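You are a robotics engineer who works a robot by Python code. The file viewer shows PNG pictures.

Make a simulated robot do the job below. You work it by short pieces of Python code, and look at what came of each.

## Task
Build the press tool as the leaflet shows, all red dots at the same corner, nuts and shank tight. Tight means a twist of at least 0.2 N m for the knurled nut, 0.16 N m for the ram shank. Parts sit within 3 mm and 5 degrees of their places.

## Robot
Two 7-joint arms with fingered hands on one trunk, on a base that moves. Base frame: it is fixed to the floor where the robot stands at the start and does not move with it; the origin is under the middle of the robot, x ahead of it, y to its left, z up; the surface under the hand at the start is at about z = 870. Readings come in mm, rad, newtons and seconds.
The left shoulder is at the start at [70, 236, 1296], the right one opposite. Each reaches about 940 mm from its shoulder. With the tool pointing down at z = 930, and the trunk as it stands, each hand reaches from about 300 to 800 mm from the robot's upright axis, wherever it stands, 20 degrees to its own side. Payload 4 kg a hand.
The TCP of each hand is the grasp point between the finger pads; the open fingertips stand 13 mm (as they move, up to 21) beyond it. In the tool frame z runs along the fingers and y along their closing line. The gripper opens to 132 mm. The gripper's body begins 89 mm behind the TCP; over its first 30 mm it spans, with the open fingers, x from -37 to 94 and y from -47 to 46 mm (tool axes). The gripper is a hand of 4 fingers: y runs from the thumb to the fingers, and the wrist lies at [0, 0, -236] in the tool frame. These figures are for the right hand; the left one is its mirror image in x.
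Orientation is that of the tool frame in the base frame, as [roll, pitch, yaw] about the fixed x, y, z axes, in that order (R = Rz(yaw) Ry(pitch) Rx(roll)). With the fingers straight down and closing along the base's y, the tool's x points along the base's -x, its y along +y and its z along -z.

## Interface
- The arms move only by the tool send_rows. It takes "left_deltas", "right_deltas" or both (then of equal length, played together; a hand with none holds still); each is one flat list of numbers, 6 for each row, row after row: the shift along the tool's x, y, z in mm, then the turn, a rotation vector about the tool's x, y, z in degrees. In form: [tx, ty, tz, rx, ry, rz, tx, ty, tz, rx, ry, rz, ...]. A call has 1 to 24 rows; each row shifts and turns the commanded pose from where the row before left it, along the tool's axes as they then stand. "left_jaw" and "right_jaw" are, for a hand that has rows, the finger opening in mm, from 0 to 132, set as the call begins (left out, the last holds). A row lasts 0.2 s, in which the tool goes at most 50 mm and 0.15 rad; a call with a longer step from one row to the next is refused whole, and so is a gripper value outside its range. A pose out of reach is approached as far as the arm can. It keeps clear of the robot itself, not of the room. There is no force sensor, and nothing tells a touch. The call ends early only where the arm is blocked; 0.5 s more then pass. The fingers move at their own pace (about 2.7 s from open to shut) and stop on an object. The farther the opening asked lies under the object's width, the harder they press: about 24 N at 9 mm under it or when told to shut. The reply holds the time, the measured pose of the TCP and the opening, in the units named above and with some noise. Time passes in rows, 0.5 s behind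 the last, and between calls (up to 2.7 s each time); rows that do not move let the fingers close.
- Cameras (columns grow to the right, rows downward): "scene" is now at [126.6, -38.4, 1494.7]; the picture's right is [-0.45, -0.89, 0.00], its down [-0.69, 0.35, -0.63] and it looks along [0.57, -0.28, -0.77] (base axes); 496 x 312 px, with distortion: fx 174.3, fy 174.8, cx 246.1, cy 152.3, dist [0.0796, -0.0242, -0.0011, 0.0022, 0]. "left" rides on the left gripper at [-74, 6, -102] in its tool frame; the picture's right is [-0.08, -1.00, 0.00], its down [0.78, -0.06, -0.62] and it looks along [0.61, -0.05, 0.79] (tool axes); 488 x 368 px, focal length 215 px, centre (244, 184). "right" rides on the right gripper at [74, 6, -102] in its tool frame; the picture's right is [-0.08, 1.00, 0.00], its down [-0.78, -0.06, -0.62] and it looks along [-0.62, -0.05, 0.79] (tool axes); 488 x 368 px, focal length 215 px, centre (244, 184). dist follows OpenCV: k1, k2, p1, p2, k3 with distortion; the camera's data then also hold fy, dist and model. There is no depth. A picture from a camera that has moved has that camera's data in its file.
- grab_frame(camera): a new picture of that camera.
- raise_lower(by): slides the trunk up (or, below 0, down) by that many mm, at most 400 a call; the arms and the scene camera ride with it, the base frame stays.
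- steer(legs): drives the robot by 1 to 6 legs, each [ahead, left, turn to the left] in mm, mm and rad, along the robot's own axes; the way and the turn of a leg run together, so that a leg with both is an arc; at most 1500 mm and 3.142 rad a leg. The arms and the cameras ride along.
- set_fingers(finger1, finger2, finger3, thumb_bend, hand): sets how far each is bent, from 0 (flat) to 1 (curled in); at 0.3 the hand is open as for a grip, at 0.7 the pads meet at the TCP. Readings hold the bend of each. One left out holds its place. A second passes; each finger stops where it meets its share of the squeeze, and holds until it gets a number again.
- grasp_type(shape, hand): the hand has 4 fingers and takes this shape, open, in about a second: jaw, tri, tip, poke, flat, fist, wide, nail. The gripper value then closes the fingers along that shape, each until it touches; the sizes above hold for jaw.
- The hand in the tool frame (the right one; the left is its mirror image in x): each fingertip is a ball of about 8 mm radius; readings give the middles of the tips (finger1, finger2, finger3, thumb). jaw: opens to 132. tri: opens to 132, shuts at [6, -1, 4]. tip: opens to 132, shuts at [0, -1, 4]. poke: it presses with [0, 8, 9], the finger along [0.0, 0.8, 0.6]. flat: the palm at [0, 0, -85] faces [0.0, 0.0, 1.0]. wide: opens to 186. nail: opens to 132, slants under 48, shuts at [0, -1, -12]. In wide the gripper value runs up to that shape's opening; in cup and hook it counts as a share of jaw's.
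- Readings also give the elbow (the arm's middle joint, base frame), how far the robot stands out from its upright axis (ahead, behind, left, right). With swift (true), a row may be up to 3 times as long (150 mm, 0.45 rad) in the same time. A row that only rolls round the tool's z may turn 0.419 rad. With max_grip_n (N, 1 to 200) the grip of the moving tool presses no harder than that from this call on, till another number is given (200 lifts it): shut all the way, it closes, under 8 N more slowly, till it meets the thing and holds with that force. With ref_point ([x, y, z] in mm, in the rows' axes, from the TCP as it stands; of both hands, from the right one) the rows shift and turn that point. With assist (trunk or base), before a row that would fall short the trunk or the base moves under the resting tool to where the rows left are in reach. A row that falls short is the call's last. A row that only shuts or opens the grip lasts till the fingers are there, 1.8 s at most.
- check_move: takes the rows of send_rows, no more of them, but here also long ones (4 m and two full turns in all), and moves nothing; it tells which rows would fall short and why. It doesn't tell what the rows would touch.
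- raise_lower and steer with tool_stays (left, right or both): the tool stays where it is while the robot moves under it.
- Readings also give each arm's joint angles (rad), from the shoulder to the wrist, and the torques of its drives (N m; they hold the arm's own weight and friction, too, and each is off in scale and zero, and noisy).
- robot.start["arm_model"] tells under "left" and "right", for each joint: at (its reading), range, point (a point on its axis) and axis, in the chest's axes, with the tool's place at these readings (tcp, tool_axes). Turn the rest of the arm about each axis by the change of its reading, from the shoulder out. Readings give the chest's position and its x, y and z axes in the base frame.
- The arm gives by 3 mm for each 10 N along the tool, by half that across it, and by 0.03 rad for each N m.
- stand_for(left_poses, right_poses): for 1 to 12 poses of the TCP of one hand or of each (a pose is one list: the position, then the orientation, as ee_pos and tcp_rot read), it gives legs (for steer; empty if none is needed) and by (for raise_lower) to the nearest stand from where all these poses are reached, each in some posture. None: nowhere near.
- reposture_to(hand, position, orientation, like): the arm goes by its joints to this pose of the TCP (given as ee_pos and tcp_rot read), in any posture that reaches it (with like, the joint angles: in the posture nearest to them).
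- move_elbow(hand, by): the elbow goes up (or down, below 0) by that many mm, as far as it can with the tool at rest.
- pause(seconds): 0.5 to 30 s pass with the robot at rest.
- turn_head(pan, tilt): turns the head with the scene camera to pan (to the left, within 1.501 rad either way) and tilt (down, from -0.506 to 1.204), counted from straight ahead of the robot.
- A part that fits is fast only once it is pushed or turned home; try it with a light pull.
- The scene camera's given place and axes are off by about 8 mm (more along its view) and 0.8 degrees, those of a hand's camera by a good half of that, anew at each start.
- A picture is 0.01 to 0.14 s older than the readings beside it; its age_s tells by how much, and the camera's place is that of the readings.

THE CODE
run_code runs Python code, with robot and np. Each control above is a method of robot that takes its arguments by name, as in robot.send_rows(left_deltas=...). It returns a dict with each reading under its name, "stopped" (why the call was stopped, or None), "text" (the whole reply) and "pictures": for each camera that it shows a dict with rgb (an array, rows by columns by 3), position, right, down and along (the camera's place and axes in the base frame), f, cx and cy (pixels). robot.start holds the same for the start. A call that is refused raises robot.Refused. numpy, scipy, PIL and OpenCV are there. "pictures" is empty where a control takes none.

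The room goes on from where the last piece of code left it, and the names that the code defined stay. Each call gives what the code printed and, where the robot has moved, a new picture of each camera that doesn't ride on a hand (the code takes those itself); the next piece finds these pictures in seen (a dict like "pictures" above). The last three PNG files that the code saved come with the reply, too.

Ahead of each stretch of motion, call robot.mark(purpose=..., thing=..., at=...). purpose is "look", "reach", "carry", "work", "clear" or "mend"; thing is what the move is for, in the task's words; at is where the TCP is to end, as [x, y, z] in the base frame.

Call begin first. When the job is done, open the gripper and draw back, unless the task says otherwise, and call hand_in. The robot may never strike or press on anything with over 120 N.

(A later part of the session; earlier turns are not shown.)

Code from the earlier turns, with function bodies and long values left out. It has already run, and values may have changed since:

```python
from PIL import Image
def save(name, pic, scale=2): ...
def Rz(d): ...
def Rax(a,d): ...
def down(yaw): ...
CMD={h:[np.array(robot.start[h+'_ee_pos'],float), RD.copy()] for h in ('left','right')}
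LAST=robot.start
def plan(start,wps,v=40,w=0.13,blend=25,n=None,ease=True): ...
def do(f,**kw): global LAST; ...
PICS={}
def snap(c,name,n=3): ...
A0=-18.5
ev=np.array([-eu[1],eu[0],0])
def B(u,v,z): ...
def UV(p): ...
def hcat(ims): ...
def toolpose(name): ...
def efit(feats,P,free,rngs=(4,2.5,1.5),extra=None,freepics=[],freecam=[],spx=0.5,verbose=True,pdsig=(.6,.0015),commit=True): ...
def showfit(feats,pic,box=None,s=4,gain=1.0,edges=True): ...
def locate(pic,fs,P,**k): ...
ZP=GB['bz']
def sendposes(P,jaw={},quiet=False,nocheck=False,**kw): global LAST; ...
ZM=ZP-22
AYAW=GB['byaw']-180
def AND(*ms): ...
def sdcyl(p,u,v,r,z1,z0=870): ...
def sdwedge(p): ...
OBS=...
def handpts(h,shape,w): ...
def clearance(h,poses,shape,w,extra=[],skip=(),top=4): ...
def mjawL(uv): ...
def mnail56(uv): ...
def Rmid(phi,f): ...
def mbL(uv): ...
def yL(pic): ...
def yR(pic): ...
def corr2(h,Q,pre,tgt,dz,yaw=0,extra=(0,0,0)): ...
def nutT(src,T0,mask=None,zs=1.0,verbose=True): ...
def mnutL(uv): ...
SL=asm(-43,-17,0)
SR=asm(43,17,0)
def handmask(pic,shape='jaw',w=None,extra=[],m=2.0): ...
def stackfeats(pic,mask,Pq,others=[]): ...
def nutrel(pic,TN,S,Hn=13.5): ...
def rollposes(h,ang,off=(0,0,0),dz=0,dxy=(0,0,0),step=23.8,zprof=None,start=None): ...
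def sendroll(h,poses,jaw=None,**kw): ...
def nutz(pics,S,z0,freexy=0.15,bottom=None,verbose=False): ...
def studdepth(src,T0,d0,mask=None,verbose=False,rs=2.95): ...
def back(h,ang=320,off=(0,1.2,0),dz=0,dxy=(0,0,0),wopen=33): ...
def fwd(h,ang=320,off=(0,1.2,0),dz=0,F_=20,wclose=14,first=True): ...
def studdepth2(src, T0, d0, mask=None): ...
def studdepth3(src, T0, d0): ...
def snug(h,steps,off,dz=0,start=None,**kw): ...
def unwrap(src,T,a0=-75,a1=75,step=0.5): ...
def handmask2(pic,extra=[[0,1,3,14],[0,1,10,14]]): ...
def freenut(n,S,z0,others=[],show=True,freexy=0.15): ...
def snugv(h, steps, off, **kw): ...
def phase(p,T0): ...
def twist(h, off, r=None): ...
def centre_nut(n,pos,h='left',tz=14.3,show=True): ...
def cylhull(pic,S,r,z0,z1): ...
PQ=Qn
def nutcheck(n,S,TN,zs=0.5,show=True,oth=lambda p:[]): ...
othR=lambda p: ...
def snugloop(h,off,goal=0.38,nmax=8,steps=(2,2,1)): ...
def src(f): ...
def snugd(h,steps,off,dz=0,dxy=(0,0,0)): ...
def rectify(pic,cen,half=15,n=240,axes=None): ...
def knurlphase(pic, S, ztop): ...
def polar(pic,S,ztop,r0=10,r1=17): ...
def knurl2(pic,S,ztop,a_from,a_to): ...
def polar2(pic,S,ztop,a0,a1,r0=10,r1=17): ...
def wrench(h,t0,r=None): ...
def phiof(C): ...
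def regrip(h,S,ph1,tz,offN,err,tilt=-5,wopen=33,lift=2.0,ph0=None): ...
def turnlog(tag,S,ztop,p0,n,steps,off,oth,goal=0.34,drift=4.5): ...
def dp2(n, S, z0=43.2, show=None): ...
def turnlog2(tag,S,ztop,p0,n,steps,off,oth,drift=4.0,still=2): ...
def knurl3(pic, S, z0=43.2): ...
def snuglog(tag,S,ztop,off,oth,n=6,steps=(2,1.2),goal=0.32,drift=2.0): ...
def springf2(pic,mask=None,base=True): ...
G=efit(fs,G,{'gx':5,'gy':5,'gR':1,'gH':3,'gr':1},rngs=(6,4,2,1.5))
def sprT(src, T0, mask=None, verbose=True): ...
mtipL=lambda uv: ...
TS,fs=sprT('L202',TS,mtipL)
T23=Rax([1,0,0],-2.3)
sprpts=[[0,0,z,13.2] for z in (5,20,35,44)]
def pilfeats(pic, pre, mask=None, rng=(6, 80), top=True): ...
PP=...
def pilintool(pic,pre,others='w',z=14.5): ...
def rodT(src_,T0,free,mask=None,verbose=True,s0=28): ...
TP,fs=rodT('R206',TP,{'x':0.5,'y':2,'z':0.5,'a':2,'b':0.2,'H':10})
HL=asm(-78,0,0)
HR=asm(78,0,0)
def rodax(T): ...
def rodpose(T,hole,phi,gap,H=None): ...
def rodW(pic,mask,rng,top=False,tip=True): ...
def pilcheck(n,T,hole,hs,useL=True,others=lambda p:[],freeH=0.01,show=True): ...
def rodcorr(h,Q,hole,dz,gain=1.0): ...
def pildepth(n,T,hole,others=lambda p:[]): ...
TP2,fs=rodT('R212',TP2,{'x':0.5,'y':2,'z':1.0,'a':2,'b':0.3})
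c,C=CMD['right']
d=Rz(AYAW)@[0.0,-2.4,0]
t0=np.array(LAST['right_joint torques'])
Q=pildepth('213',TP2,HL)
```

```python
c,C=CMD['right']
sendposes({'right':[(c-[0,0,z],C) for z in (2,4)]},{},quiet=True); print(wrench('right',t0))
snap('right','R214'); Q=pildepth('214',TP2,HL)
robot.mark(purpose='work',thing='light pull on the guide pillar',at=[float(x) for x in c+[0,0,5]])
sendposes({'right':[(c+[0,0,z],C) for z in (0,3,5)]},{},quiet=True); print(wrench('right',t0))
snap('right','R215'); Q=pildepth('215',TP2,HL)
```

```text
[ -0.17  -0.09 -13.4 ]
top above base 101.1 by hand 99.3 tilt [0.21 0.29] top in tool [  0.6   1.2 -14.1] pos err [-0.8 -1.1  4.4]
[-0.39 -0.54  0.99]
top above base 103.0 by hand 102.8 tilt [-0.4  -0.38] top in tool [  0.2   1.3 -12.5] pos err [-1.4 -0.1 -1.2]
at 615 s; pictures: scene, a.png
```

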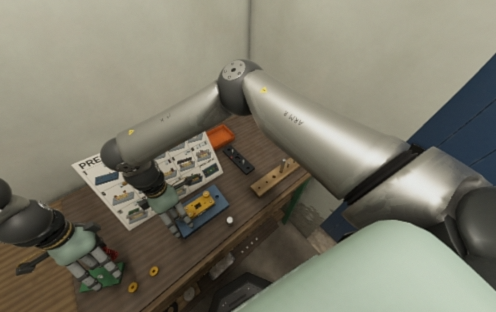

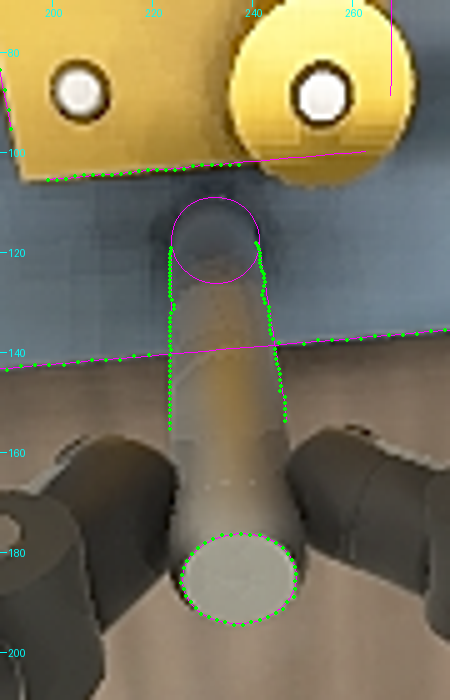

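```python
c,C=CMD['right']
robot.mark(purpose='work',thing='press the guide pillar home',at=[float(x) for x in c-[0,0,3]])
sendposes({'right':[(c-[0,0,z],C) for z in (1,3,6,9,12,14.5)]},{'right':0},quiet=True,max_grip_n=200); print(wrench('right',t0),LAST['right_fingertips'])
snap('right','R216'); Q=pildepth('216',TP2,HL)
```

```text
[  0.9   -0.31 -23.97] [[23.2, 78.1, 3.2], [0.2, 13.1, 3.8], [-23.2, 78.1, 4.1], [0.6, -13.0, 2.1]]
top above base 101.2 by hand 98.5 tilt [-0.05  0.33] top in tool [  0.2   1.9 -15. ] pos err [-0.  -1.2  9. ]
at 617 s; pictures: scene, a.png
```

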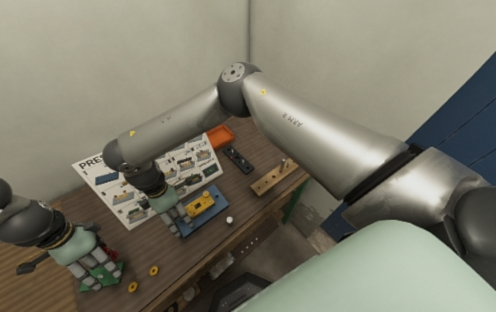

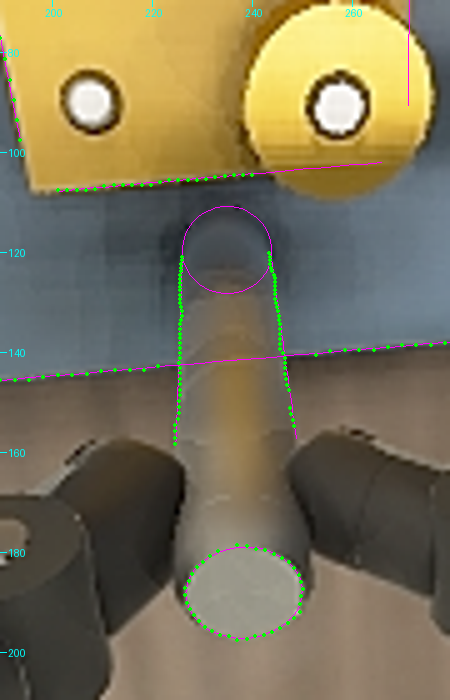

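```python
c,C=CMD['right']
sendposes({'right':[(c-[0,0,z],C) for z in (2.5,4.5)]},{},quiet=True); print(wrench('right',t0))
snap('right','R217'); Q=pildepth('217',TP2,HL)
robot.mark(purpose='work',thing='light pull on the guide pillar',at=[float(x) for x in c+[0,0,13]])
sendposes({'right':[(c+[0,0,z],C) for z in (2,8,12,13.5)]},{},quiet=True); print(wrench('right',t0))
snap('right','R218'); Q=pildepth('218',TP2,HL)
```

```text
[ -0.63  -0.49 -28.5 ]
top above base 94.8 by hand 96.0 tilt [-0.69  0.04] top in tool [ -1.1   2.7 -11. ] pos err [ 0.4 -1.6 11. ]
[-0.55 -0.52  1.71]
top above base 105.2 by hand 102.3 tilt [-0.35 -0.98] top in tool [ -0.7   2.8 -15.1] pos err [-1.8 -1.  -0.7]
at 619 s; pictures: scene, a.png
```

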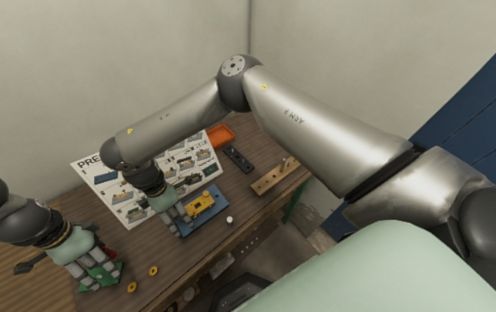

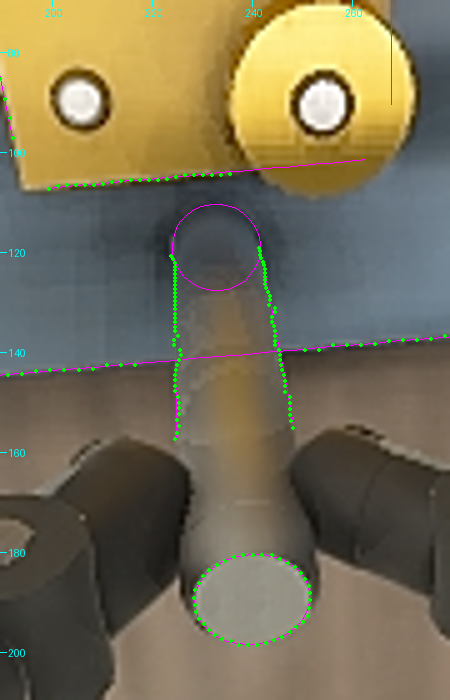

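```python
Q=pildepth('217',{**TP2,'z':-16.5,'y':2.5},HL)
c,C=CMD['right']
OBS['pilL']=lambda p:sdcyl(p,547,90,8,1005)
robot.mark(purpose='clear',thing='guide pillar',at=[float(x) for x in c+[0,0,35]])
sendposes({'right':[(c-[0,0,z],C) for z in (3,5.5)]},{},quiet=True)
c,C=CMD['right']; errR=np.array([1,-2,-0.5])
top2=np.array([PP['wx'],PP['wy'],1002.0])+PP['pT']*np.radians([PP['wtx'],PP['wty'],0])
C2=down(A0+90)@Rax([1,0,0],-3)
hov=top2+[0,0,18]-C2@np.array([0,-0.8,0])-errR
W=[(c+[0,0,38],C),(B(500,-250,1045),C2),(hov+[0,0,15],C2),(hov,C2)]
PR=[(c,C),(c,C)]+plan((c,C),W,v=42,blend=18); print(len(PR))
clearance('right',[(p+errR,R) for p,R in PR[3:]],'tip',32)
sendposes({'right':PR[:5]},{'right':34},quiet=True)
snap('right','R219')
robot.mark(purpose='reach',thing='second guide pillar',at=[float(x) for x in hov])
sendposes({'right':PR[5:]},{})
snap('right','R220'); o,fs=pilintool('R220','w',others=''); print(o)
showfit(fs,'R220',box=(185,30,295,215),s=4).save('a.png')
```

```text
top above base 101.0 by hand 100.3 tilt [-0.26 -0.03] top in tool [ -0.4   3.2 -17.2] pos err [ 0.4 -1.6 -7. ]
16
   clr pil2 12 at row 12 part [0, -25, 4]
   clr pilL 21 at row 0 part [0, -25, 4]
   clr nutL 67 at row 0 part [0, 24, 5]
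   clr studL 69 at row 0 part [0, 24, 5]
right t=625.3 pos [ 326.9 -497.7 1021.1] err [ 2.1 -3.1  0.6] roterr [-0.07  0.34  0.44] w 34.1 q [ 1.85  1.03 -2.23  1.79 -1.18  0.08 -1.05] tau [12.92, -4.79, 10.93, -0.28, -0.12, -0.01, 0.0]
[ 0.9  -0.96 32.81]
at 625 s; pictures: scene, a.png
```

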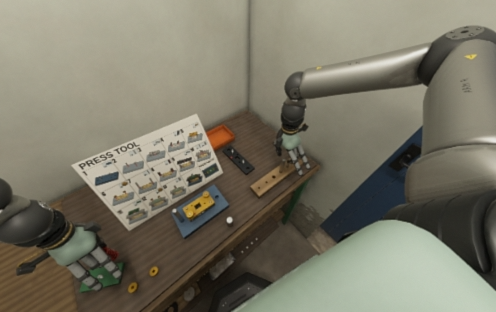

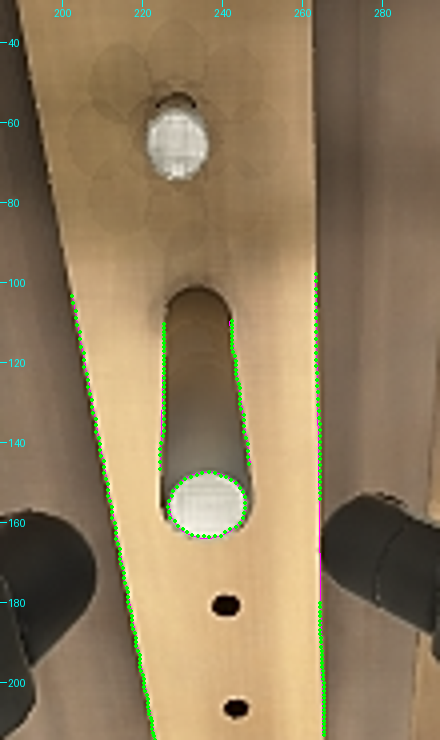

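```python
c,C=CMD['right']; P,R=toolpose('R220'); d=R@(o-np.array([-0.7,-0.8,3.6]))
sendposes({'right':plan((c,C),[(c+d,C)],v=9)},{'right':30},quiet=True)
snap('right','R221'); o,fs=pilintool('R221','w',others=''); print(o)
if abs(o[0])>0.55 or abs(o[1]+0.8)>1.1:
    c,C=CMD['right']; sendposes({'right':[(c+C@[o[0]*0.85,(o[1]+0.8)*0.7,0],C)]*2},{},quiet=True)
    snap('right','R221'); o,fs=pilintool('R221','w',others=''); print(o)
if abs(o[0])<0.65 and abs(o[1]+0.8)<1.3:
    c,C=CMD['right']
    robot.mark(purpose='carry',thing='second guide pillar',at=[float(x) for x in HR+[0,0,110]])
    sendposes({'right':[(c,C)]*6},{'right':0},max_grip_n=14,quiet=True); print(LAST['right_fingertips'])
    sendposes({'right':[(c+[0,0,z],C) for z in (3,9,17,26,35,42,46)]},{}); print(LAST['right_fingertips'])
    snap('right','R222'); P,R=toolpose('R222'); v=R.T@[0,0,-1.]; print(np.degrees([-v[1],v[0]]))
    TP,fs=rodT('R222',{**TP,'x':0.1,'y':0.3,'z':-11.2,'a':np.degrees(-v[1]),'b':np.degrees(v[0])},{'x':0.5,'y':2,'z':0.5,'a':2,'b':1.0})
    showfit(fs,'tR222',box=(210,85,265,200),s=6).save('a.png')
```

```text
[-0.51 -0.91  3.06]
[[22.0, 83.6, 1.9], [-0.5, 13.6, 4.3], [-23.3, 81.8, 2.2], [1.0, -15.6, 3.3]]
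right t=631.0 pos [ 325.4 -498.5 1036.8] err [ 2.6 -2.7 -0.6] roterr [0.04 0.3  0.44] w 11.6 q [ 1.84  1.07 -2.14  1.81 -1.26  0.07 -1.06] tau [13.75, -5.06, 11.67, -0.41, -0.17, 0.07, -0.04]
[[22.3, 77.7, 3.7], [-0.5, 13.6, 4.3], [-23.3, 79.0, 3.7], [1.0, -15.6, 3.3]]
[ 3.34 -0.12]
x=-0.84(0.27) y=1.26(0.08) z=-12.15(0.34) a=4.16(0.09) b=-0.47(0.12)
  med|r| {'tR222': 0.13}
at 631 s; pictures: scene, a.png
```

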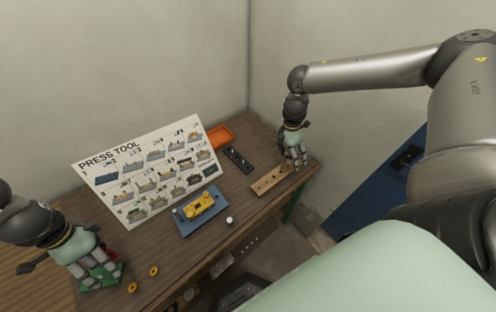

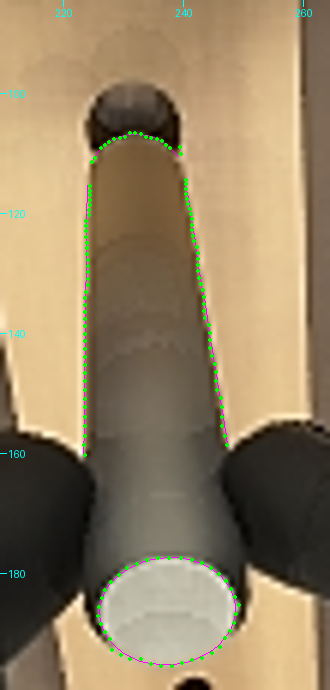

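```python
OBS.pop('pil2',None)
errR=np.array([-1.3,-1.5,-0.8])
p,Rr=rodpose(TP,HR,90,4); c,C=CMD['right']
W=[(B(490,-290,1048),C),(B(545,-110,1046),Rr),(p-errR+[0,0,25],Rr),(p-errR,Rr)]
PR=plan((c,C),W,v=36,blend=22); print(len(PR))
clearance('right',[(p+errR,R) for p,R in PR],'tip',12,extra=[[0,-z*0.07,z,8.2] for z in (20,40,60,80,96)])
sendposes({'right':PR},{})
snap('right','R223',5); Q=pilcheck('223',TP,HR,-1,useL=False,freeH=0.1,others=lambda p:[cylhull(p,HL,9,0,102)])
```

```text
12
   clr base 3 at row 11 part [0, -7, 96]
   clr stack 17 at row 11 part [0, -6, 80]
   clr nutR 19 at row 10 part [0, -6, 80]
   clr rack 24 at row 0 part [0, -7, 96]
right t=634.4 pos [ 498.  -236.  1011.4] err [-1.3 -0.1 -1.3] roterr [ 0.08 -0.15  0.31] w 11.5 q [ 1.67  0.3  -2.01  1.67 -1.18  0.12 -0.42] tau [18.08, 0.72, 11.61, 0.11, -0.03, -0.03, 0.0]
tip rel hole [2.23 0.33 3.95] tilt [-1.38  0.18] H 116.3 pos err [-0.5 -0.8 -1.4]
at 634 s; pictures: scene, a.png
```

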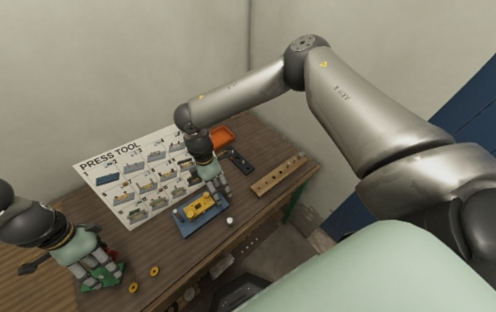

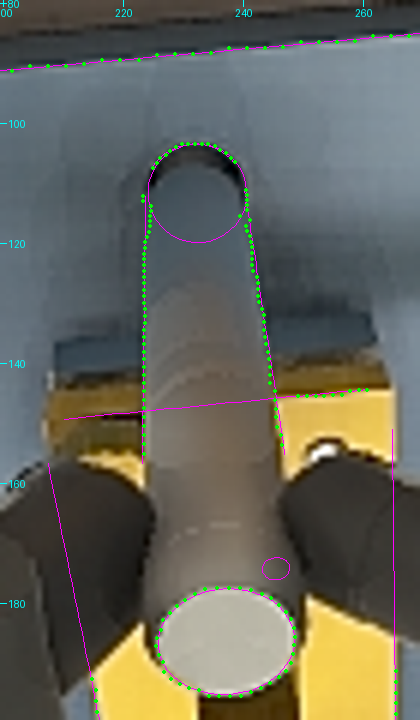

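```python
_rodW=rodW
def rodW(pic,mask,rng,top=False,tip=True):
    fs=_rodW(pic,mask,rng,top,tip)
    if tip: fs[-1].pol=TIPPOL
    return fs
for TIPPOL in (1,-1):
    Q=pilcheck('223',TP,HR,-1,useL=False,freeH=0.1,others=lambda p:[cylhull(p,HL,9,0,102)]); Image.open('a.png').save('p%d.png'%TIPPOL)
hcat([Image.open('p1.png'),Image.open('p-1.png')]).save('a.png')
```

```text
tip rel hole [-1.08  0.63  3.85] tilt [0.21 0.02] H 116.3 pos err [-0.5 -0.8 -1.4]
tip rel hole [2.23 0.33 3.95] tilt [-1.39  0.17] H 116.3 pos err [-0.5 -0.8 -1.4]
at 634 s; pictures: p1.png, p-1.png, a.png
```

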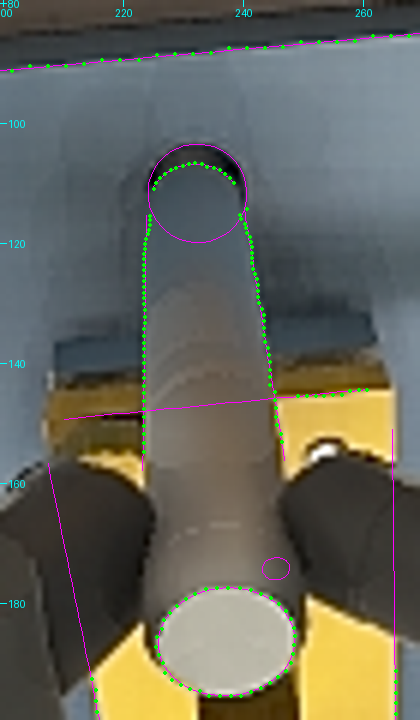

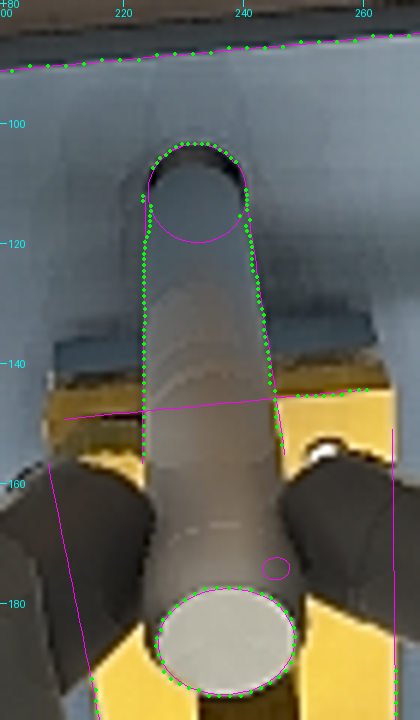

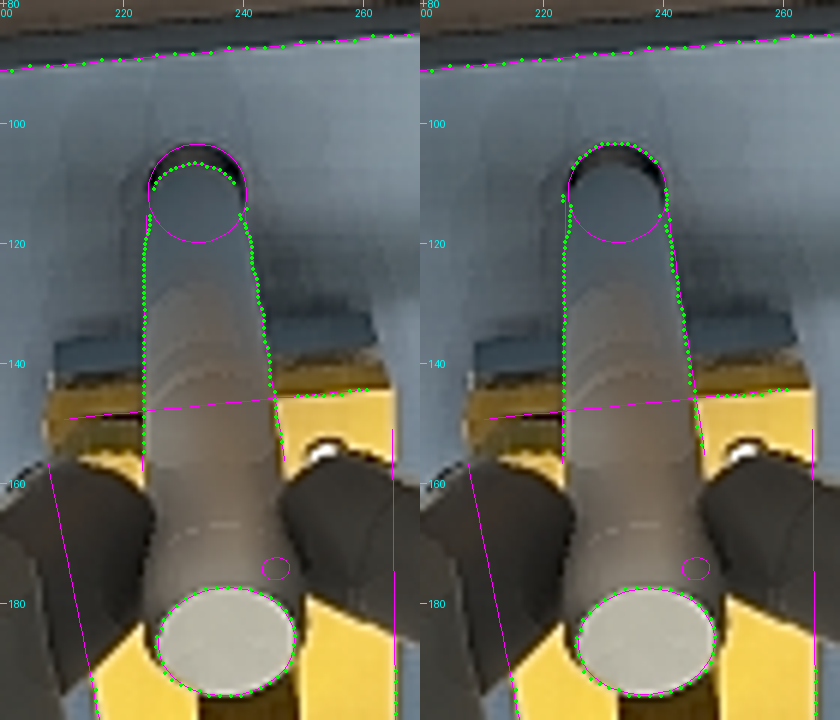

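```python
TIPPOL=1; othP=lambda p:[cylhull(p,HL,9,0,102)]
Q=pilcheck('223',TP,HR,-1,useL=False,freeH=0.1,others=othP,show=False)
c,C=CMD['right']; d=(HR-np.array([Q['x'],Q['y'],Q['z']]))*0.8; d[2]=-2.3
sendposes({'right':[(c+d*k,C) for k in (0.6,1)]},{},quiet=True)
snap('right','R224',5); Q=pilcheck('224',TP,HR,-1,useL=False,freeH=0.1,others=othP)
```

```text
tip rel hole [-1.08  0.63  3.85] tilt [0.21 0.02] H 116.3 pos err [-0.5 -0.8 -1.4]
tip rel hole [ 0.39 -0.43  1.87] tilt [0.16 0.23] H 116.3 pos err [-0.8 -1.3 -1. ]
at 635 s; pictures: scene, a.png
```

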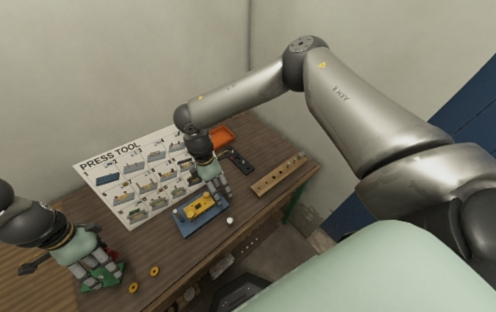

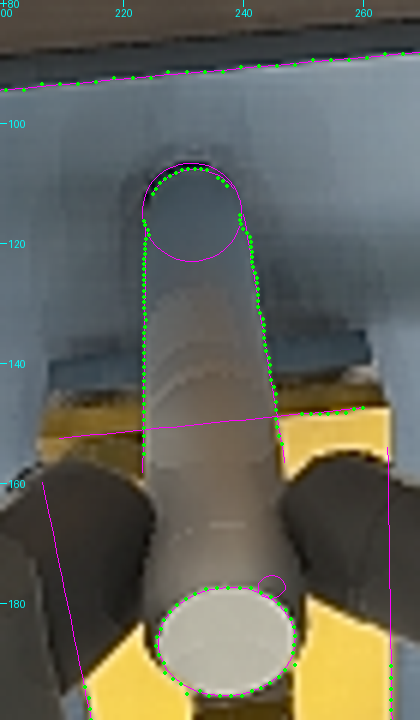

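```python
c,C=CMD['right']; d=Rz(AYAW)@[-0.2,0.55,0]; t0=np.array(LAST['right_joint torques'])
robot.mark(purpose='work',thing='second guide pillar into the right hole',at=[float(x) for x in c-[0,0,18]])
sendposes({'right':[(c+d-[0,0,z],C) for z in (0.5,2,3.5,5)]},{},quiet=True); w_=wrench('right',t0); print(w_)
snap('right','R225'); Q=pildepth('225',TP,HR,othP)
if w_[2]>-3 and Q['H']<114.8:
    c,C=CMD['right']
    sendposes({'right':[(c-[0,0,z],C) for z in (2,5,9,12,15,17)]},{},quiet=True); print(wrench('right',t0))
    snap('right','R226'); Q=pildepth('226',{**TP,'z':TP['z']-1},HR,othP)
```

```text
[-0.48  0.24  0.98]
top above base 114.4 by hand 113.2 tilt [0.51 0.28] top in tool [  0.1   1.3 -13.3] pos err [-0.9 -1.2 -0.6]
[-0.46 -0.68 -5.92]
top above base 100.8 by hand 100.3 tilt [0.63 0.63] top in tool [ -0.3   1.6 -13.6] pos err [-0.1 -1.9  2.5]
at 638 s; pictures: scene, a.png
```

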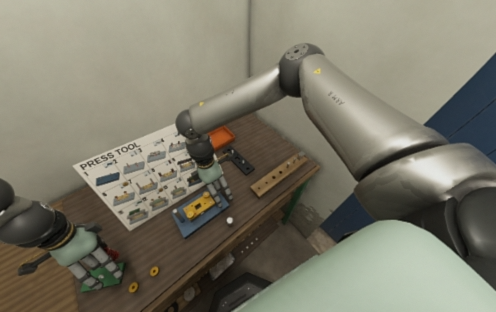

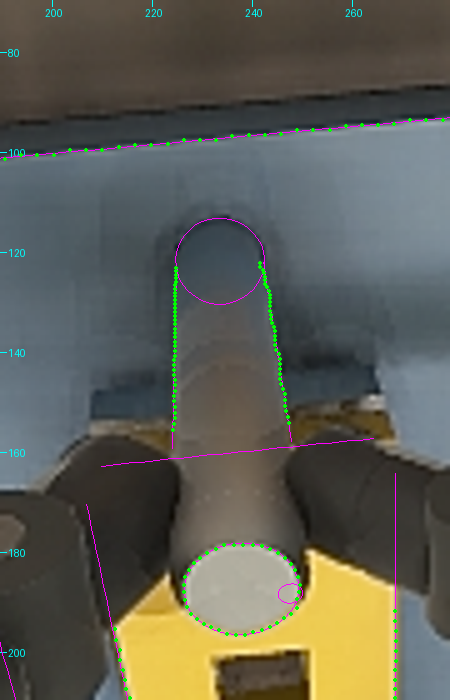

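```python
OBS['pilR']=lambda p:sdcyl(p,547,-66,8,1005)
c,C=CMD['right']
robot.mark(purpose='clear',thing='second guide pillar',at=[float(x) for x in c+[0,0,45]])
sendposes({'right':[(c+[0,0,2.5],C),(c+[0,0,3],C),(c+[0,0,8],C),(c+[0,0,22],C),(c+[0,0,38],C),(c+[0,0,44],C)]},{'right':40},quiet=True,max_grip_n=200)
snap('right','R227')
do(robot.grasp_type,shape='jaw',hand='right')
errR=np.array([-1,-1.5,-0.5])
CH=down(A0+2.6)
WR=[(B(600,-200,1025),down(A0+50)),(B(660,-262,975),down(A0+5)),(B(662,-262,945)-errR,CH)]
PR=plan(CMD['right'],WR,v=36,w=0.135,blend=25)
errL=np.array([0.5,1.5,6.0])
p,Rl=rodpose(TS,HR+[0,0,101],90,9)
WL=[(B(548,200,1078),Rl),(B(547,-20,1080),Rl),(p-errL,Rl)]
PL=plan(CMD['left'],WL,v=36,blend=20); print(len(PR),len(PL))
clearance('right',[(p+errR,R) for p,R in PR],'jaw',90); clearance('left',[(p+errL,R) for p,R in PL],'tip',22,extra=sprpts)
```

```text
14 13
   clr holder 16 at row 13 part [23, 53, 5]
   clr leaf 19 at row 13 part [-23, 71, -12]
   clr pilR 22 at row 2 part [-23, 53, 5]
   clr nutR 83 at row 0 part [0, -54, 4]
   clr pilR 7 at row 12 part [0, 0, 44]
   clr pilL 23 at row 6 part [0, 0, 44]
   clr nutR 68 at row 12 part [0, 0, 44]
   clr studR 73 at row 12 part [0, 0, 44]
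at 640 s; pictures: scene
```

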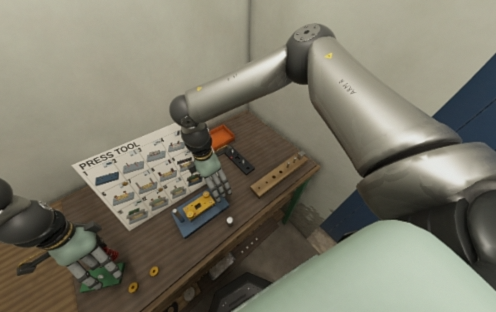

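```python
print(min(np.linalg.norm(a[0][:2]-b[0][:2]) for a,b in zip(PR,PL)))
robot.mark(purpose='carry',thing='red spring over the right pillar',at=[float(x) for x in p])
sendposes({'right':PR,'left':PL},{'right':80})
snap('left','L228',5); snap('right','R228',5); save('b.png',PICS['L228']); save('c.png',PICS['R228'])
TS,fs=sprT('L228',TS,mtipL)
showfit(fs,'tL228',box=(205,70,290,210),s=6,gain=1.3).save('a.png')
```

```text
224.6474658934261
right t=644.5 pos [ 547.6 -456.6  945.3] err [ 1.9  0.4 -0.2] roterr [0.04 0.28 0.4 ] w 79.4 q [ 1.46  0.4  -1.95  0.97 -1.17  0.14  0.37] tau [19.97, 0.65, 8.41, -1.24, -0.05, 0.04, -0.03]
left t=644.5 pos [ 498.7 -235.3 1070.4] err [1.1 2.4 7.6] roterr [-0.13  0.32 -0.1 ] w 21.3 q [ 1.74 -0.04 -1.91  1.46 -1.22  0.25  0.13] tau [20.26, 2.12, 8.54, -1.27, 0.16, 0.04, 0.07]
x=0.09(0.29) y=0.22(0.10) z=-4.43(0.34) a=2.29(0.17) b=-0.80(0.20)
  med|r| {'tL228': 0.2}
at 645 s; pictures: scene, b.png, c.png, a.png
```

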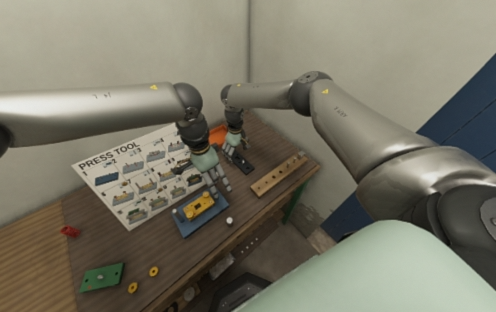

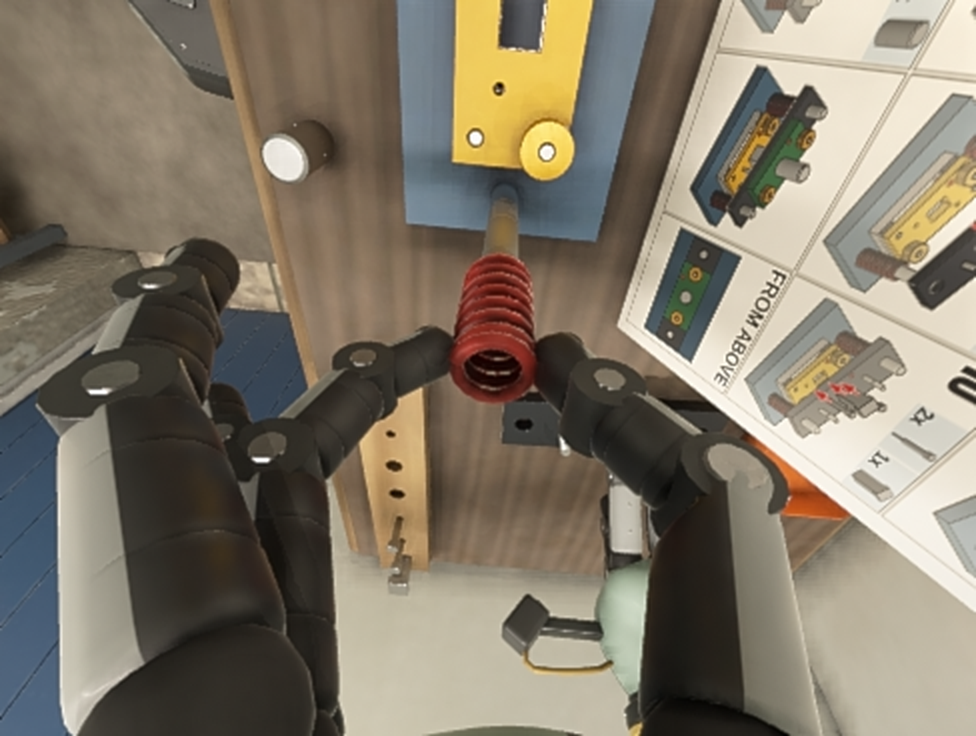

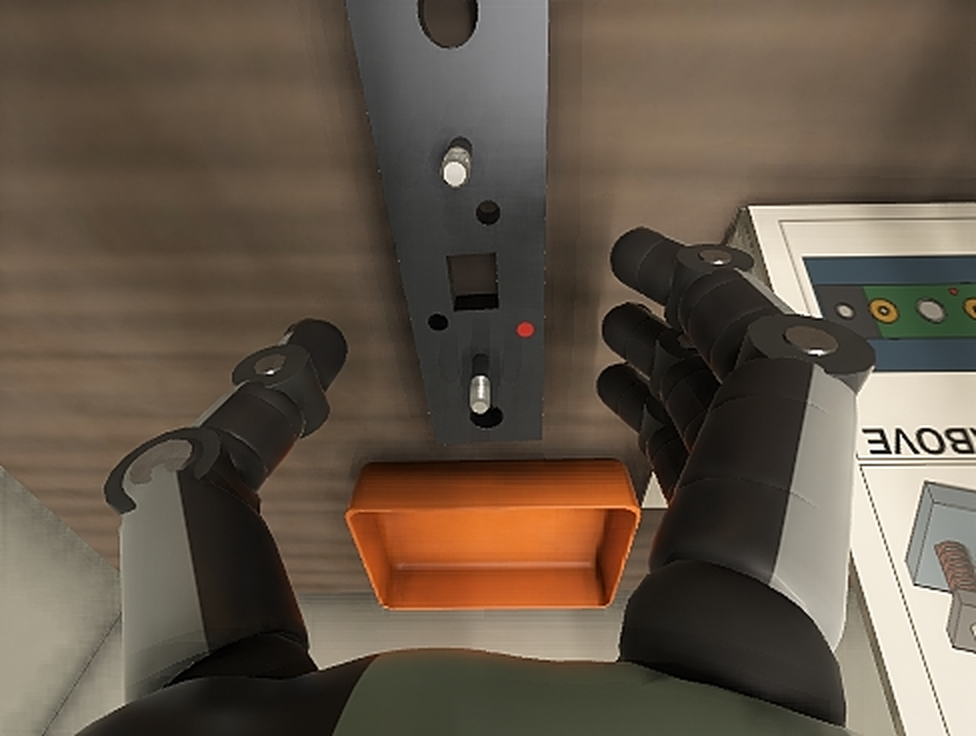

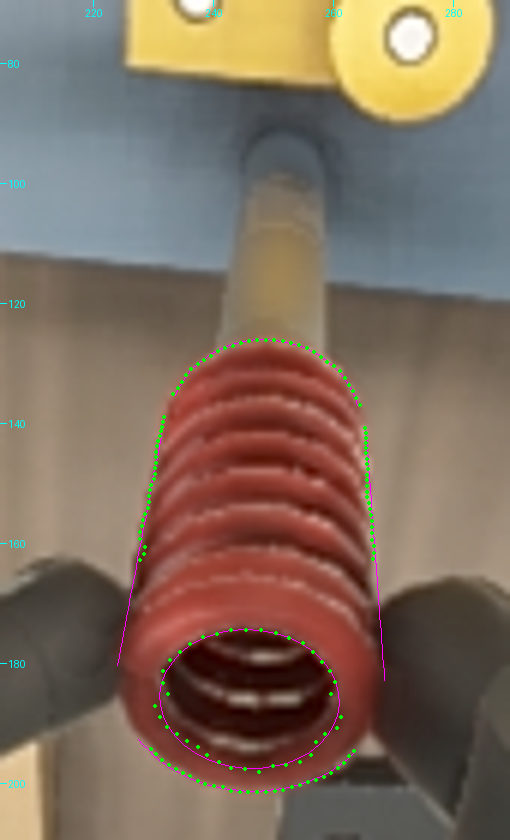

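```python
def piltop(pics,hole,H0=100.7,sH=0.3,others=lambda p:[],masks={},tops=(),show=None):
    fs=[]
    for p_ in pics:
        hm=masks.get(p_) or handmask(p_,PICS[p_]['read'][PICS[p_]['hand']+'_shape'])
        fb=stackfeats(p_,hm,PQ,[cylhull(p_,HL,9,0,102),cylhull(p_,HR,9,0,102),cylhull(p_,SL,13,30,44),cylhull(p_,SR,13,30,44)]+others(p_)); locate(p_,fb,PQ,rngs=(4,2.5,1.5),verbose=False)
        fs+=rodW(p_,hm,(4,95),top=p_ in tops,tip=False); FB[p_]=fb
    Q=efit(fs,{'x':hole[0],'y':hole[1],'z':hole[2],'tx':0,'ty':0,'H':H0,'ch':2},{'x':0.2,'y':0.2,'tx':1,'ty':1,'H':sH},rngs=(5,3,1.5),verbose=False)
    tw=np.array([Q['x']+Q['H']*np.radians(Q['tx']),Q['y']+Q['H']*np.radians(Q['ty']),hole[2]+Q['H']])
    print('pillar top rel hole',(Rz(AYAW).T@(tw-hole)).round(2)); return tw,fs
FB={}
mspr=AND(handmask('L228','tip'),lambda uv:~((uv[:,1]>124)&(abs(uv[:,0]-247)<26)))
tR,fs=piltop(['R227'],HR,tops=('R227',))
tR,fs=piltop(['R227','L228'],HR,tops=('R227',),masks={'L228':mspr})
def sprw(pic,T):
    P,R=toolpose(pic); a_=R@rodax(T); return P+R@np.array([T['x'],T['y'],T['z']])+a_*T['H'],-a_
b_,a_=sprw('L228',TS); print('spring bottom rel top',(Rz(AYAW).T@(b_-tR)).round(2),np.degrees(Rz(AYAW).T@a_)[:2].round(2),toolpose('L228')[0]-CMD['left'][0])
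hcat([showfit(fs+FB['R227'],'R227',box=(170,60,300,200),s=5),showfit(fs+FB['L228'],'L228',box=(190,0,320,140),s=5)]).save('a.png')
```

```text
pillar top rel hole [  0.84   0.34 100.71]
pillar top rel hole [  0.85   0.3  100.72]
spring bottom rel top [-1.39 -0.07  9.14] [-0.2   0.59] [1.37 1.69 5.63]
at 645 s; pictures: a.png
```

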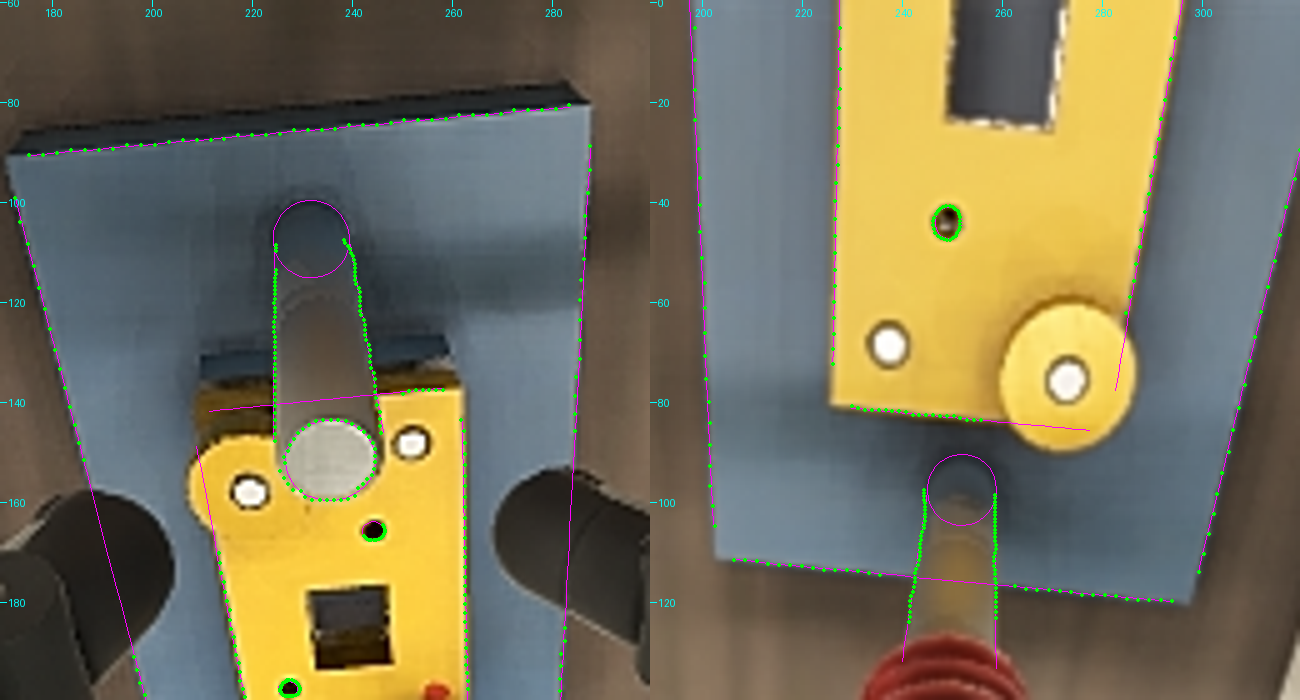

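```python
c,C=CMD['left']; d=(tR-b_)*[1,1,0]; t0=np.array(LAST['left_joint torques'])
sendposes({'left':[(c+d*k-[0,0,z],C) for k,z in ((0.7,2),(1,5),(1,8),(1,11),(1,15),(1,19),(1,23))]},{}); print(wrench('left',t0))
snap('left','L229'); TS1,fs=sprT('L229',TS,mtipL)
showfit(fs,'tL229',box=(205,70,290,210),s=5,gain=1.3).save('a.png')
```

```text
left t=646.4 pos [ 497.  -236.1 1046.4] err [-0.2  2.9  6.6] roterr [0.02 0.21 0.02] w 21.3 q [ 1.7  -0.05 -1.93  1.43 -1.2   0.22  0.12] tau [20.31, 2.32, 8.57, -1.88, 0.18, -0.02, 0.12]
[ 0.76 -0.87 -0.58]
x=0.25(0.30) y=0.34(0.10) z=-4.30(0.34) a=2.48(0.17) b=-1.79(0.21)
  med|r| {'tL229': 0.22}
at 646 s; pictures: scene, a.png
```

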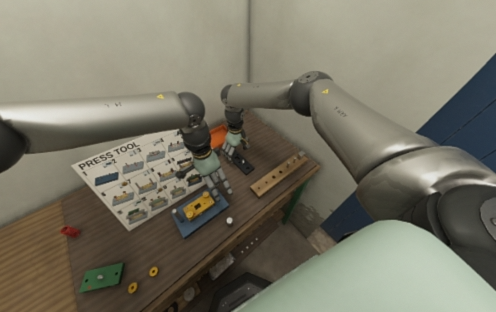

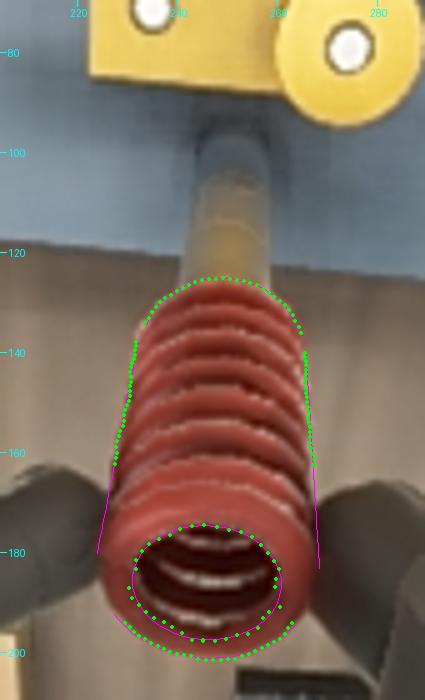

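```python
def locstack(p_,mask=None,others=[]):
    hm=mask or handmask(p_,PICS[p_]['read'][PICS[p_]['hand']+'_shape'])
    fb=stackfeats(p_,hm,PQ,[cylhull(p_,HL,14,0,102),cylhull(p_,HR,14,0,102),cylhull(p_,SL,13,30,44),cylhull(p_,SR,13,30,44)]+others); locate(p_,fb,PQ,rngs=(4,2.5,1.5),verbose=False); return fb
locstack('L229'); b_,a_=sprw('L229',TS1); P,R=toolpose('L229'); tp=P+R@[TS1['x'],TS1['y'],TS1['z']]
print(Rz(AYAW).T@(b_-HR),Rz(AYAW).T@(tp-HR))
c,C=CMD['left']; d=((HR+tR)/2-tp)*[1,1,0]; dz=b_[2]-ZP-0.8
robot.mark(purpose='carry',thing='red spring down the right pillar',at=[float(x) for x in P+d-[0,0,dz]])
sendposes({'left':plan((c,C),[(c+d-[0,0,25],C),(c+d-[0,0,dz],C)],v=13,blend=5)},{}); print(wrench('left',t0))
snap('left','L230'); fb=locstack('L230'); TS1,fs=sprT('L230',TS,mtipL); b_,a_=sprw('L230',TS1); print(Rz(AYAW).T@(b_-HR))
save('a.png',PICS['L230'])
```

```text
[ 0.59  0.66 86.74] [  1.42   1.06 146.03]
left t=648.5 pos [ 496.5 -236.2  959.4] err [-0.2  1.6  5.5] roterr [ 0.04  0.27 -0.04] w 21.3 q [ 1.56 -0.1  -2.04  1.32 -1.09  0.14  0.07] tau [19.85, 0.45, 7.64, -0.84, 0.27, -0.02, 0.02]
[-1.05 -0.49 -1.66]
x=-1.66(0.41) y=-0.05(0.13) z=-4.94(0.57) a=1.43(0.23) b=1.77(0.27)
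  med|r| {'tL230': 0.29}
[ 0.76 -1.32  1.88]
at 649 s; pictures: scene, a.png
```

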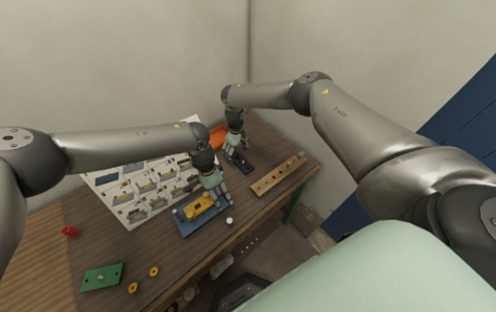

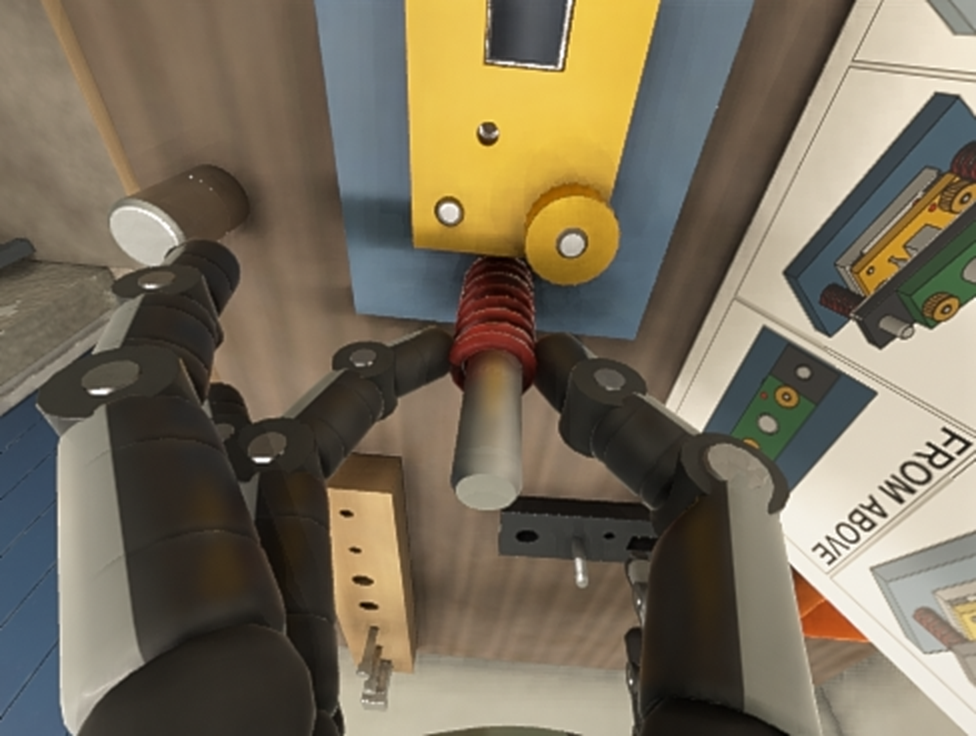

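```python
c,C=CMD['left']; errL=np.array([-1,1.5,5.5])
CS=down(A0+90)@T23
W=[(c+[0,0,78],C),(B(560,150,1040),CS),(B(640,330,1020),CS),(B(756.7,414,990)-errL,CS),(B(756.7,414,966)-errL,CS)]
PL=[(c-[0,0,1],C),(c-[0,0,1],C)]+plan((c,C),W,v=42,blend=22); print(len(PL))
clearance('left',[(p+errL,R) for p,R in PL[2:]],'tip',44)
robot.mark(purpose='clear',thing='red spring on the right pillar',at=[float(x) for x in c+[0,0,80]])
sendposes({'left':PL[:6]},{'left':44},quiet=True,max_grip_n=200)
robot.mark(purpose='reach',thing='second red spring',at=[float(x) for x in B(756.7,414,966)])
sendposes({'left':PL[6:]},{})
snap('left','L231'); p0=B(756.7,414.1,ZM); G.update(gx=p0[0],gy=p0[1])
fs=springf2('L231'); G=efit(fs,G,{'gx':5,'gy':5,'gR':.3,'gH':1,'gr':.3},rngs=(6,4,2,1.5))
P,R=toolpose('L231'); print(UV([G['gx'],G['gy'],ZM+G['gH']]),R.T@(np.array([G['gx'],G['gy'],ZM+G['gH']])-P))
showfit(fs,'L231',box=(205,95,290,195),s=6).save('a.png')
```

```text
20
   clr pilR 11 at row 0 part [0, -31, 4]
   clr spring1 16 at row 17 part [0, -31, 4]
   clr nutR 25 at row 0 part [0, -31, 4]
   clr pilL 31 at row 5 part [0, 30, 5]
left t=655.3 pos [850.4 152.4 967.4] err [0.4 1.4 6.9] roterr [-0.05  0.22 -0.08] w 42.8 q [ 1.59  0.71 -2.19  1.03 -1.08  0.34 -0.99] tau [20.56, 0.2, 5.64, -3.46, -0.1, 0.06, 0.02]
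gx=849.37(0.09) gy=151.48(0.18) gR=13.04(0.11) gH=59.31(0.37) gr=9.14(0.08)
  med|r| {'L231': 0.25}
[757.42 413.16 941.06] [ 1.32  0.56 23.89]
at 655 s; pictures: scene, a.png
```

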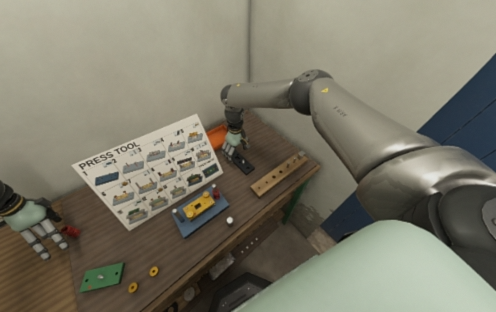

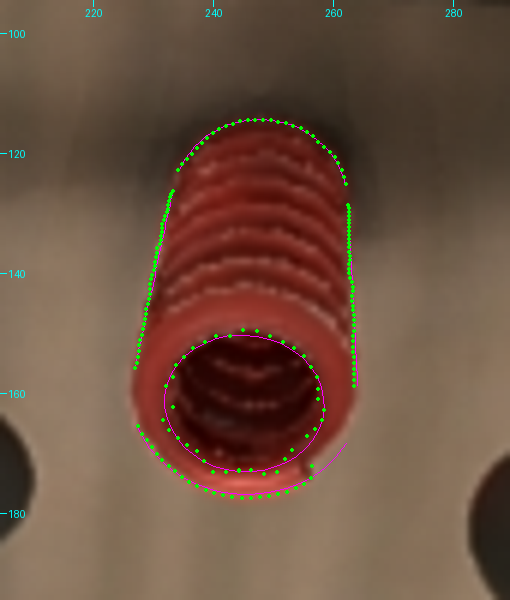

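```python
c,C=CMD['left']; P,R=toolpose('L231')
tgt=np.array([G['gx'],G['gy'],ZM+G['gH']-8.5])-R@np.array([0,-0.2,4.5]); d=tgt-P
sendposes({'left':plan((c,C),[(c+d,C)],v=9)},{'left':38},quiet=True)
def sprcheck(n):
    snap('left',n); fs=springf2(n,handmask(n,'tip')); G1=efit(fs,G,{'gx':5,'gy':5,'gR':0.3,'gH':0.5,'gr':.3},rngs=(4,2,1.5),verbose=False)
    P,R=toolpose(n); o=R.T@(np.array([G1['gx'],G1['gy'],ZM+G1['gH']-8.5])-P); print(o); return o
o=sprcheck('L232')
if abs(o[0])>1.0 or abs(o[1]+0.2)>1.3:
    c,C=CMD['left']; sendposes({'left':[(c+C@[o[0]*0.85,(o[1]+0.2)*0.8,0],C)]*2},{},quiet=True); o=sprcheck('L232')
if abs(o[0])<1.1 and abs(o[1]+0.2)<1.4:
    c,C=CMD['left']
    robot.mark(purpose='carry',thing='second red spring',at=[float(x) for x in HL+[0,0,165]])
    sendposes({'left':[(c,C)]},{'left':0},max_grip_n=7,quiet=True)
    sendposes({'left':[(c,C),(c,C),(c+[0,0,3],C),(c+[0,0,10],C),(c+[0,0,22],C),(c+[0,0,34],C)]},{}); print(LAST['left_fingertips'])
    snap('left','L233'); TS,fs=sprT('L233',{**TS,'x':o[0],'y':0.2,'z':-4.2,'a':2.3,'b':0},mtipL)
    showfit(fs,'tL233',box=(195,110,300,220),s=5).save('a.png')
tL,fs=piltop(['R219'],HL,tops=('R219',),H0=101)
```

```text
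[ 0.47 -0.36  5.4 ]
left t=659.7 pos [848.8 151.7 973.3] err [0.8 1.4 6.6] roterr [ 0.03  0.08 -0.02] w 24.3 q [ 1.6   0.72 -2.17  1.05 -1.1   0.32 -0.98] tau [21.16, 0.15, 5.87, -2.44, -0.04, 0.0, 0.07]
[[-23.2, 86.8, 0.3], [0.1, 17.9, 5.0], [23.1, 84.9, 0.7], [0.1, -22.1, 2.7]]
x=-2.77(0.38) y=-0.76(0.09) z=-7.32(0.43) a=1.97(0.16) b=1.09(0.25)
  med|r| {'tL233': 0.39}
pillar top rel hole [  1.93   0.56 100.99]
at 660 s; pictures: scene, a.png
```

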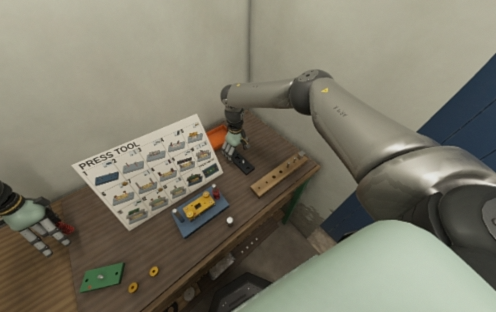

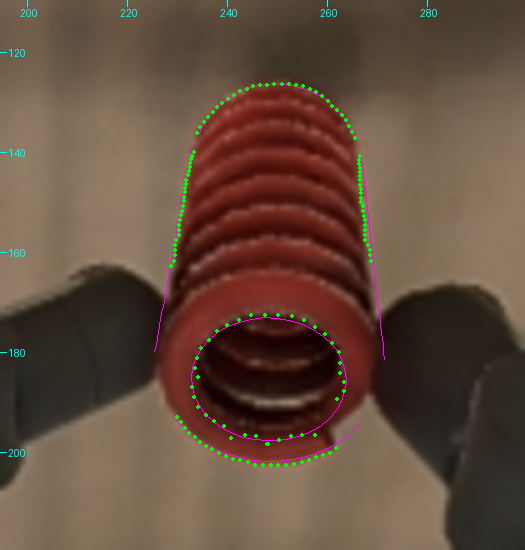

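```python
OBS.pop('spring1',None)
_sprT=sprT
def sprT2(src_,T0,mask=None):
    T,fs=_sprT(src_,T0,mask,verbose=False)
    return efit(fs,T0,{'x':0.4,'y':2,'z':0.15,'a':4,'b':4},rngs=(3,2,1.5)),fs
TS,fs=sprT2('L233',{'x':0.4,'y':-0.7,'z':-3.8,'a':2,'b':-0.5,'H':59.3},mtipL)
errL=np.array([0.8,1.5,5.7]); p,Rl=rodpose(TS,tL,90,8); c,C=CMD['left']
W=[(B(715,395,1010),C),(B(600,270,1072),Rl),(p-errL+[0,0,12]+ev*25,Rl),(p-errL,Rl)]
PL=plan((c,C),W,v=38,blend=20); print(len(PL)); clearance('left',[(p+errL,R) for p,R in PL],'tip',24,extra=sprpts)
sendposes({'left':PL},{})
snap('left','L234',5); TS,fs=sprT2('L234',TS,mtipL)
mspr=AND(handmask('L234','tip'),lambda uv:~((uv[:,1]>124)&(abs(uv[:,0]-249)<26)))
tL2,f2=piltop(['R219','L234'],HL,tops=('R219',),masks={'L234':mspr},H0=101)
b_,a_=sprw('L234',TS); print('spring bottom rel top',(Rz(AYAW).T@(b_-tL2)).round(2),np.degrees(Rz(AYAW).T@a_)[:2].round(2),toolpose('L234')[0]-CMD['left'][0])
hcat([showfit(f2+FB['R219'],'R219',box=(170,60,300,200),s=5),showfit(f2+FB['L234'],'L234',box=(190,60,320,200),s=5)]).save('a.png')
```

```text
x=1.29(0.17) y=-1.29(0.12) z=-3.96(0.14) a=1.54(0.19) b=-1.88(0.19)
  med|r| {'tL233': 0.3}
14
   clr pilL 6 at row 13 part [0, 0, 44]
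   clr nutL 66 at row 13 part [0, 0, 44]
   clr studL 70 at row 13 part [0, 0, 44]
   clr leaf 72 at row 4 part [0, -57, -52]
left t=663.5 pos [ 547.5  -87.6 1070.5] err [2.  2.8 8.1] roterr [0.24 0.2  0.06] w 24.2 q [ 1.77  0.42 -1.92  1.92 -1.22  0.1   0.12] tau [17.92, 0.16, 8.32, -1.04, 0.24, -0.01, 0.04]
x=1.44(0.16) y=-1.63(0.12) z=-4.01(0.14) a=1.91(0.24) b=-2.60(0.21)
  med|r| {'tL234': 0.35}
pillar top rel hole [  1.93   0.55 100.98]
spring bottom rel top [-1.14  0.65  8.39] [ 0.76 -0.  ] [1.23 1.9  6.04]
at 664 s; pictures: scene, a.png
```

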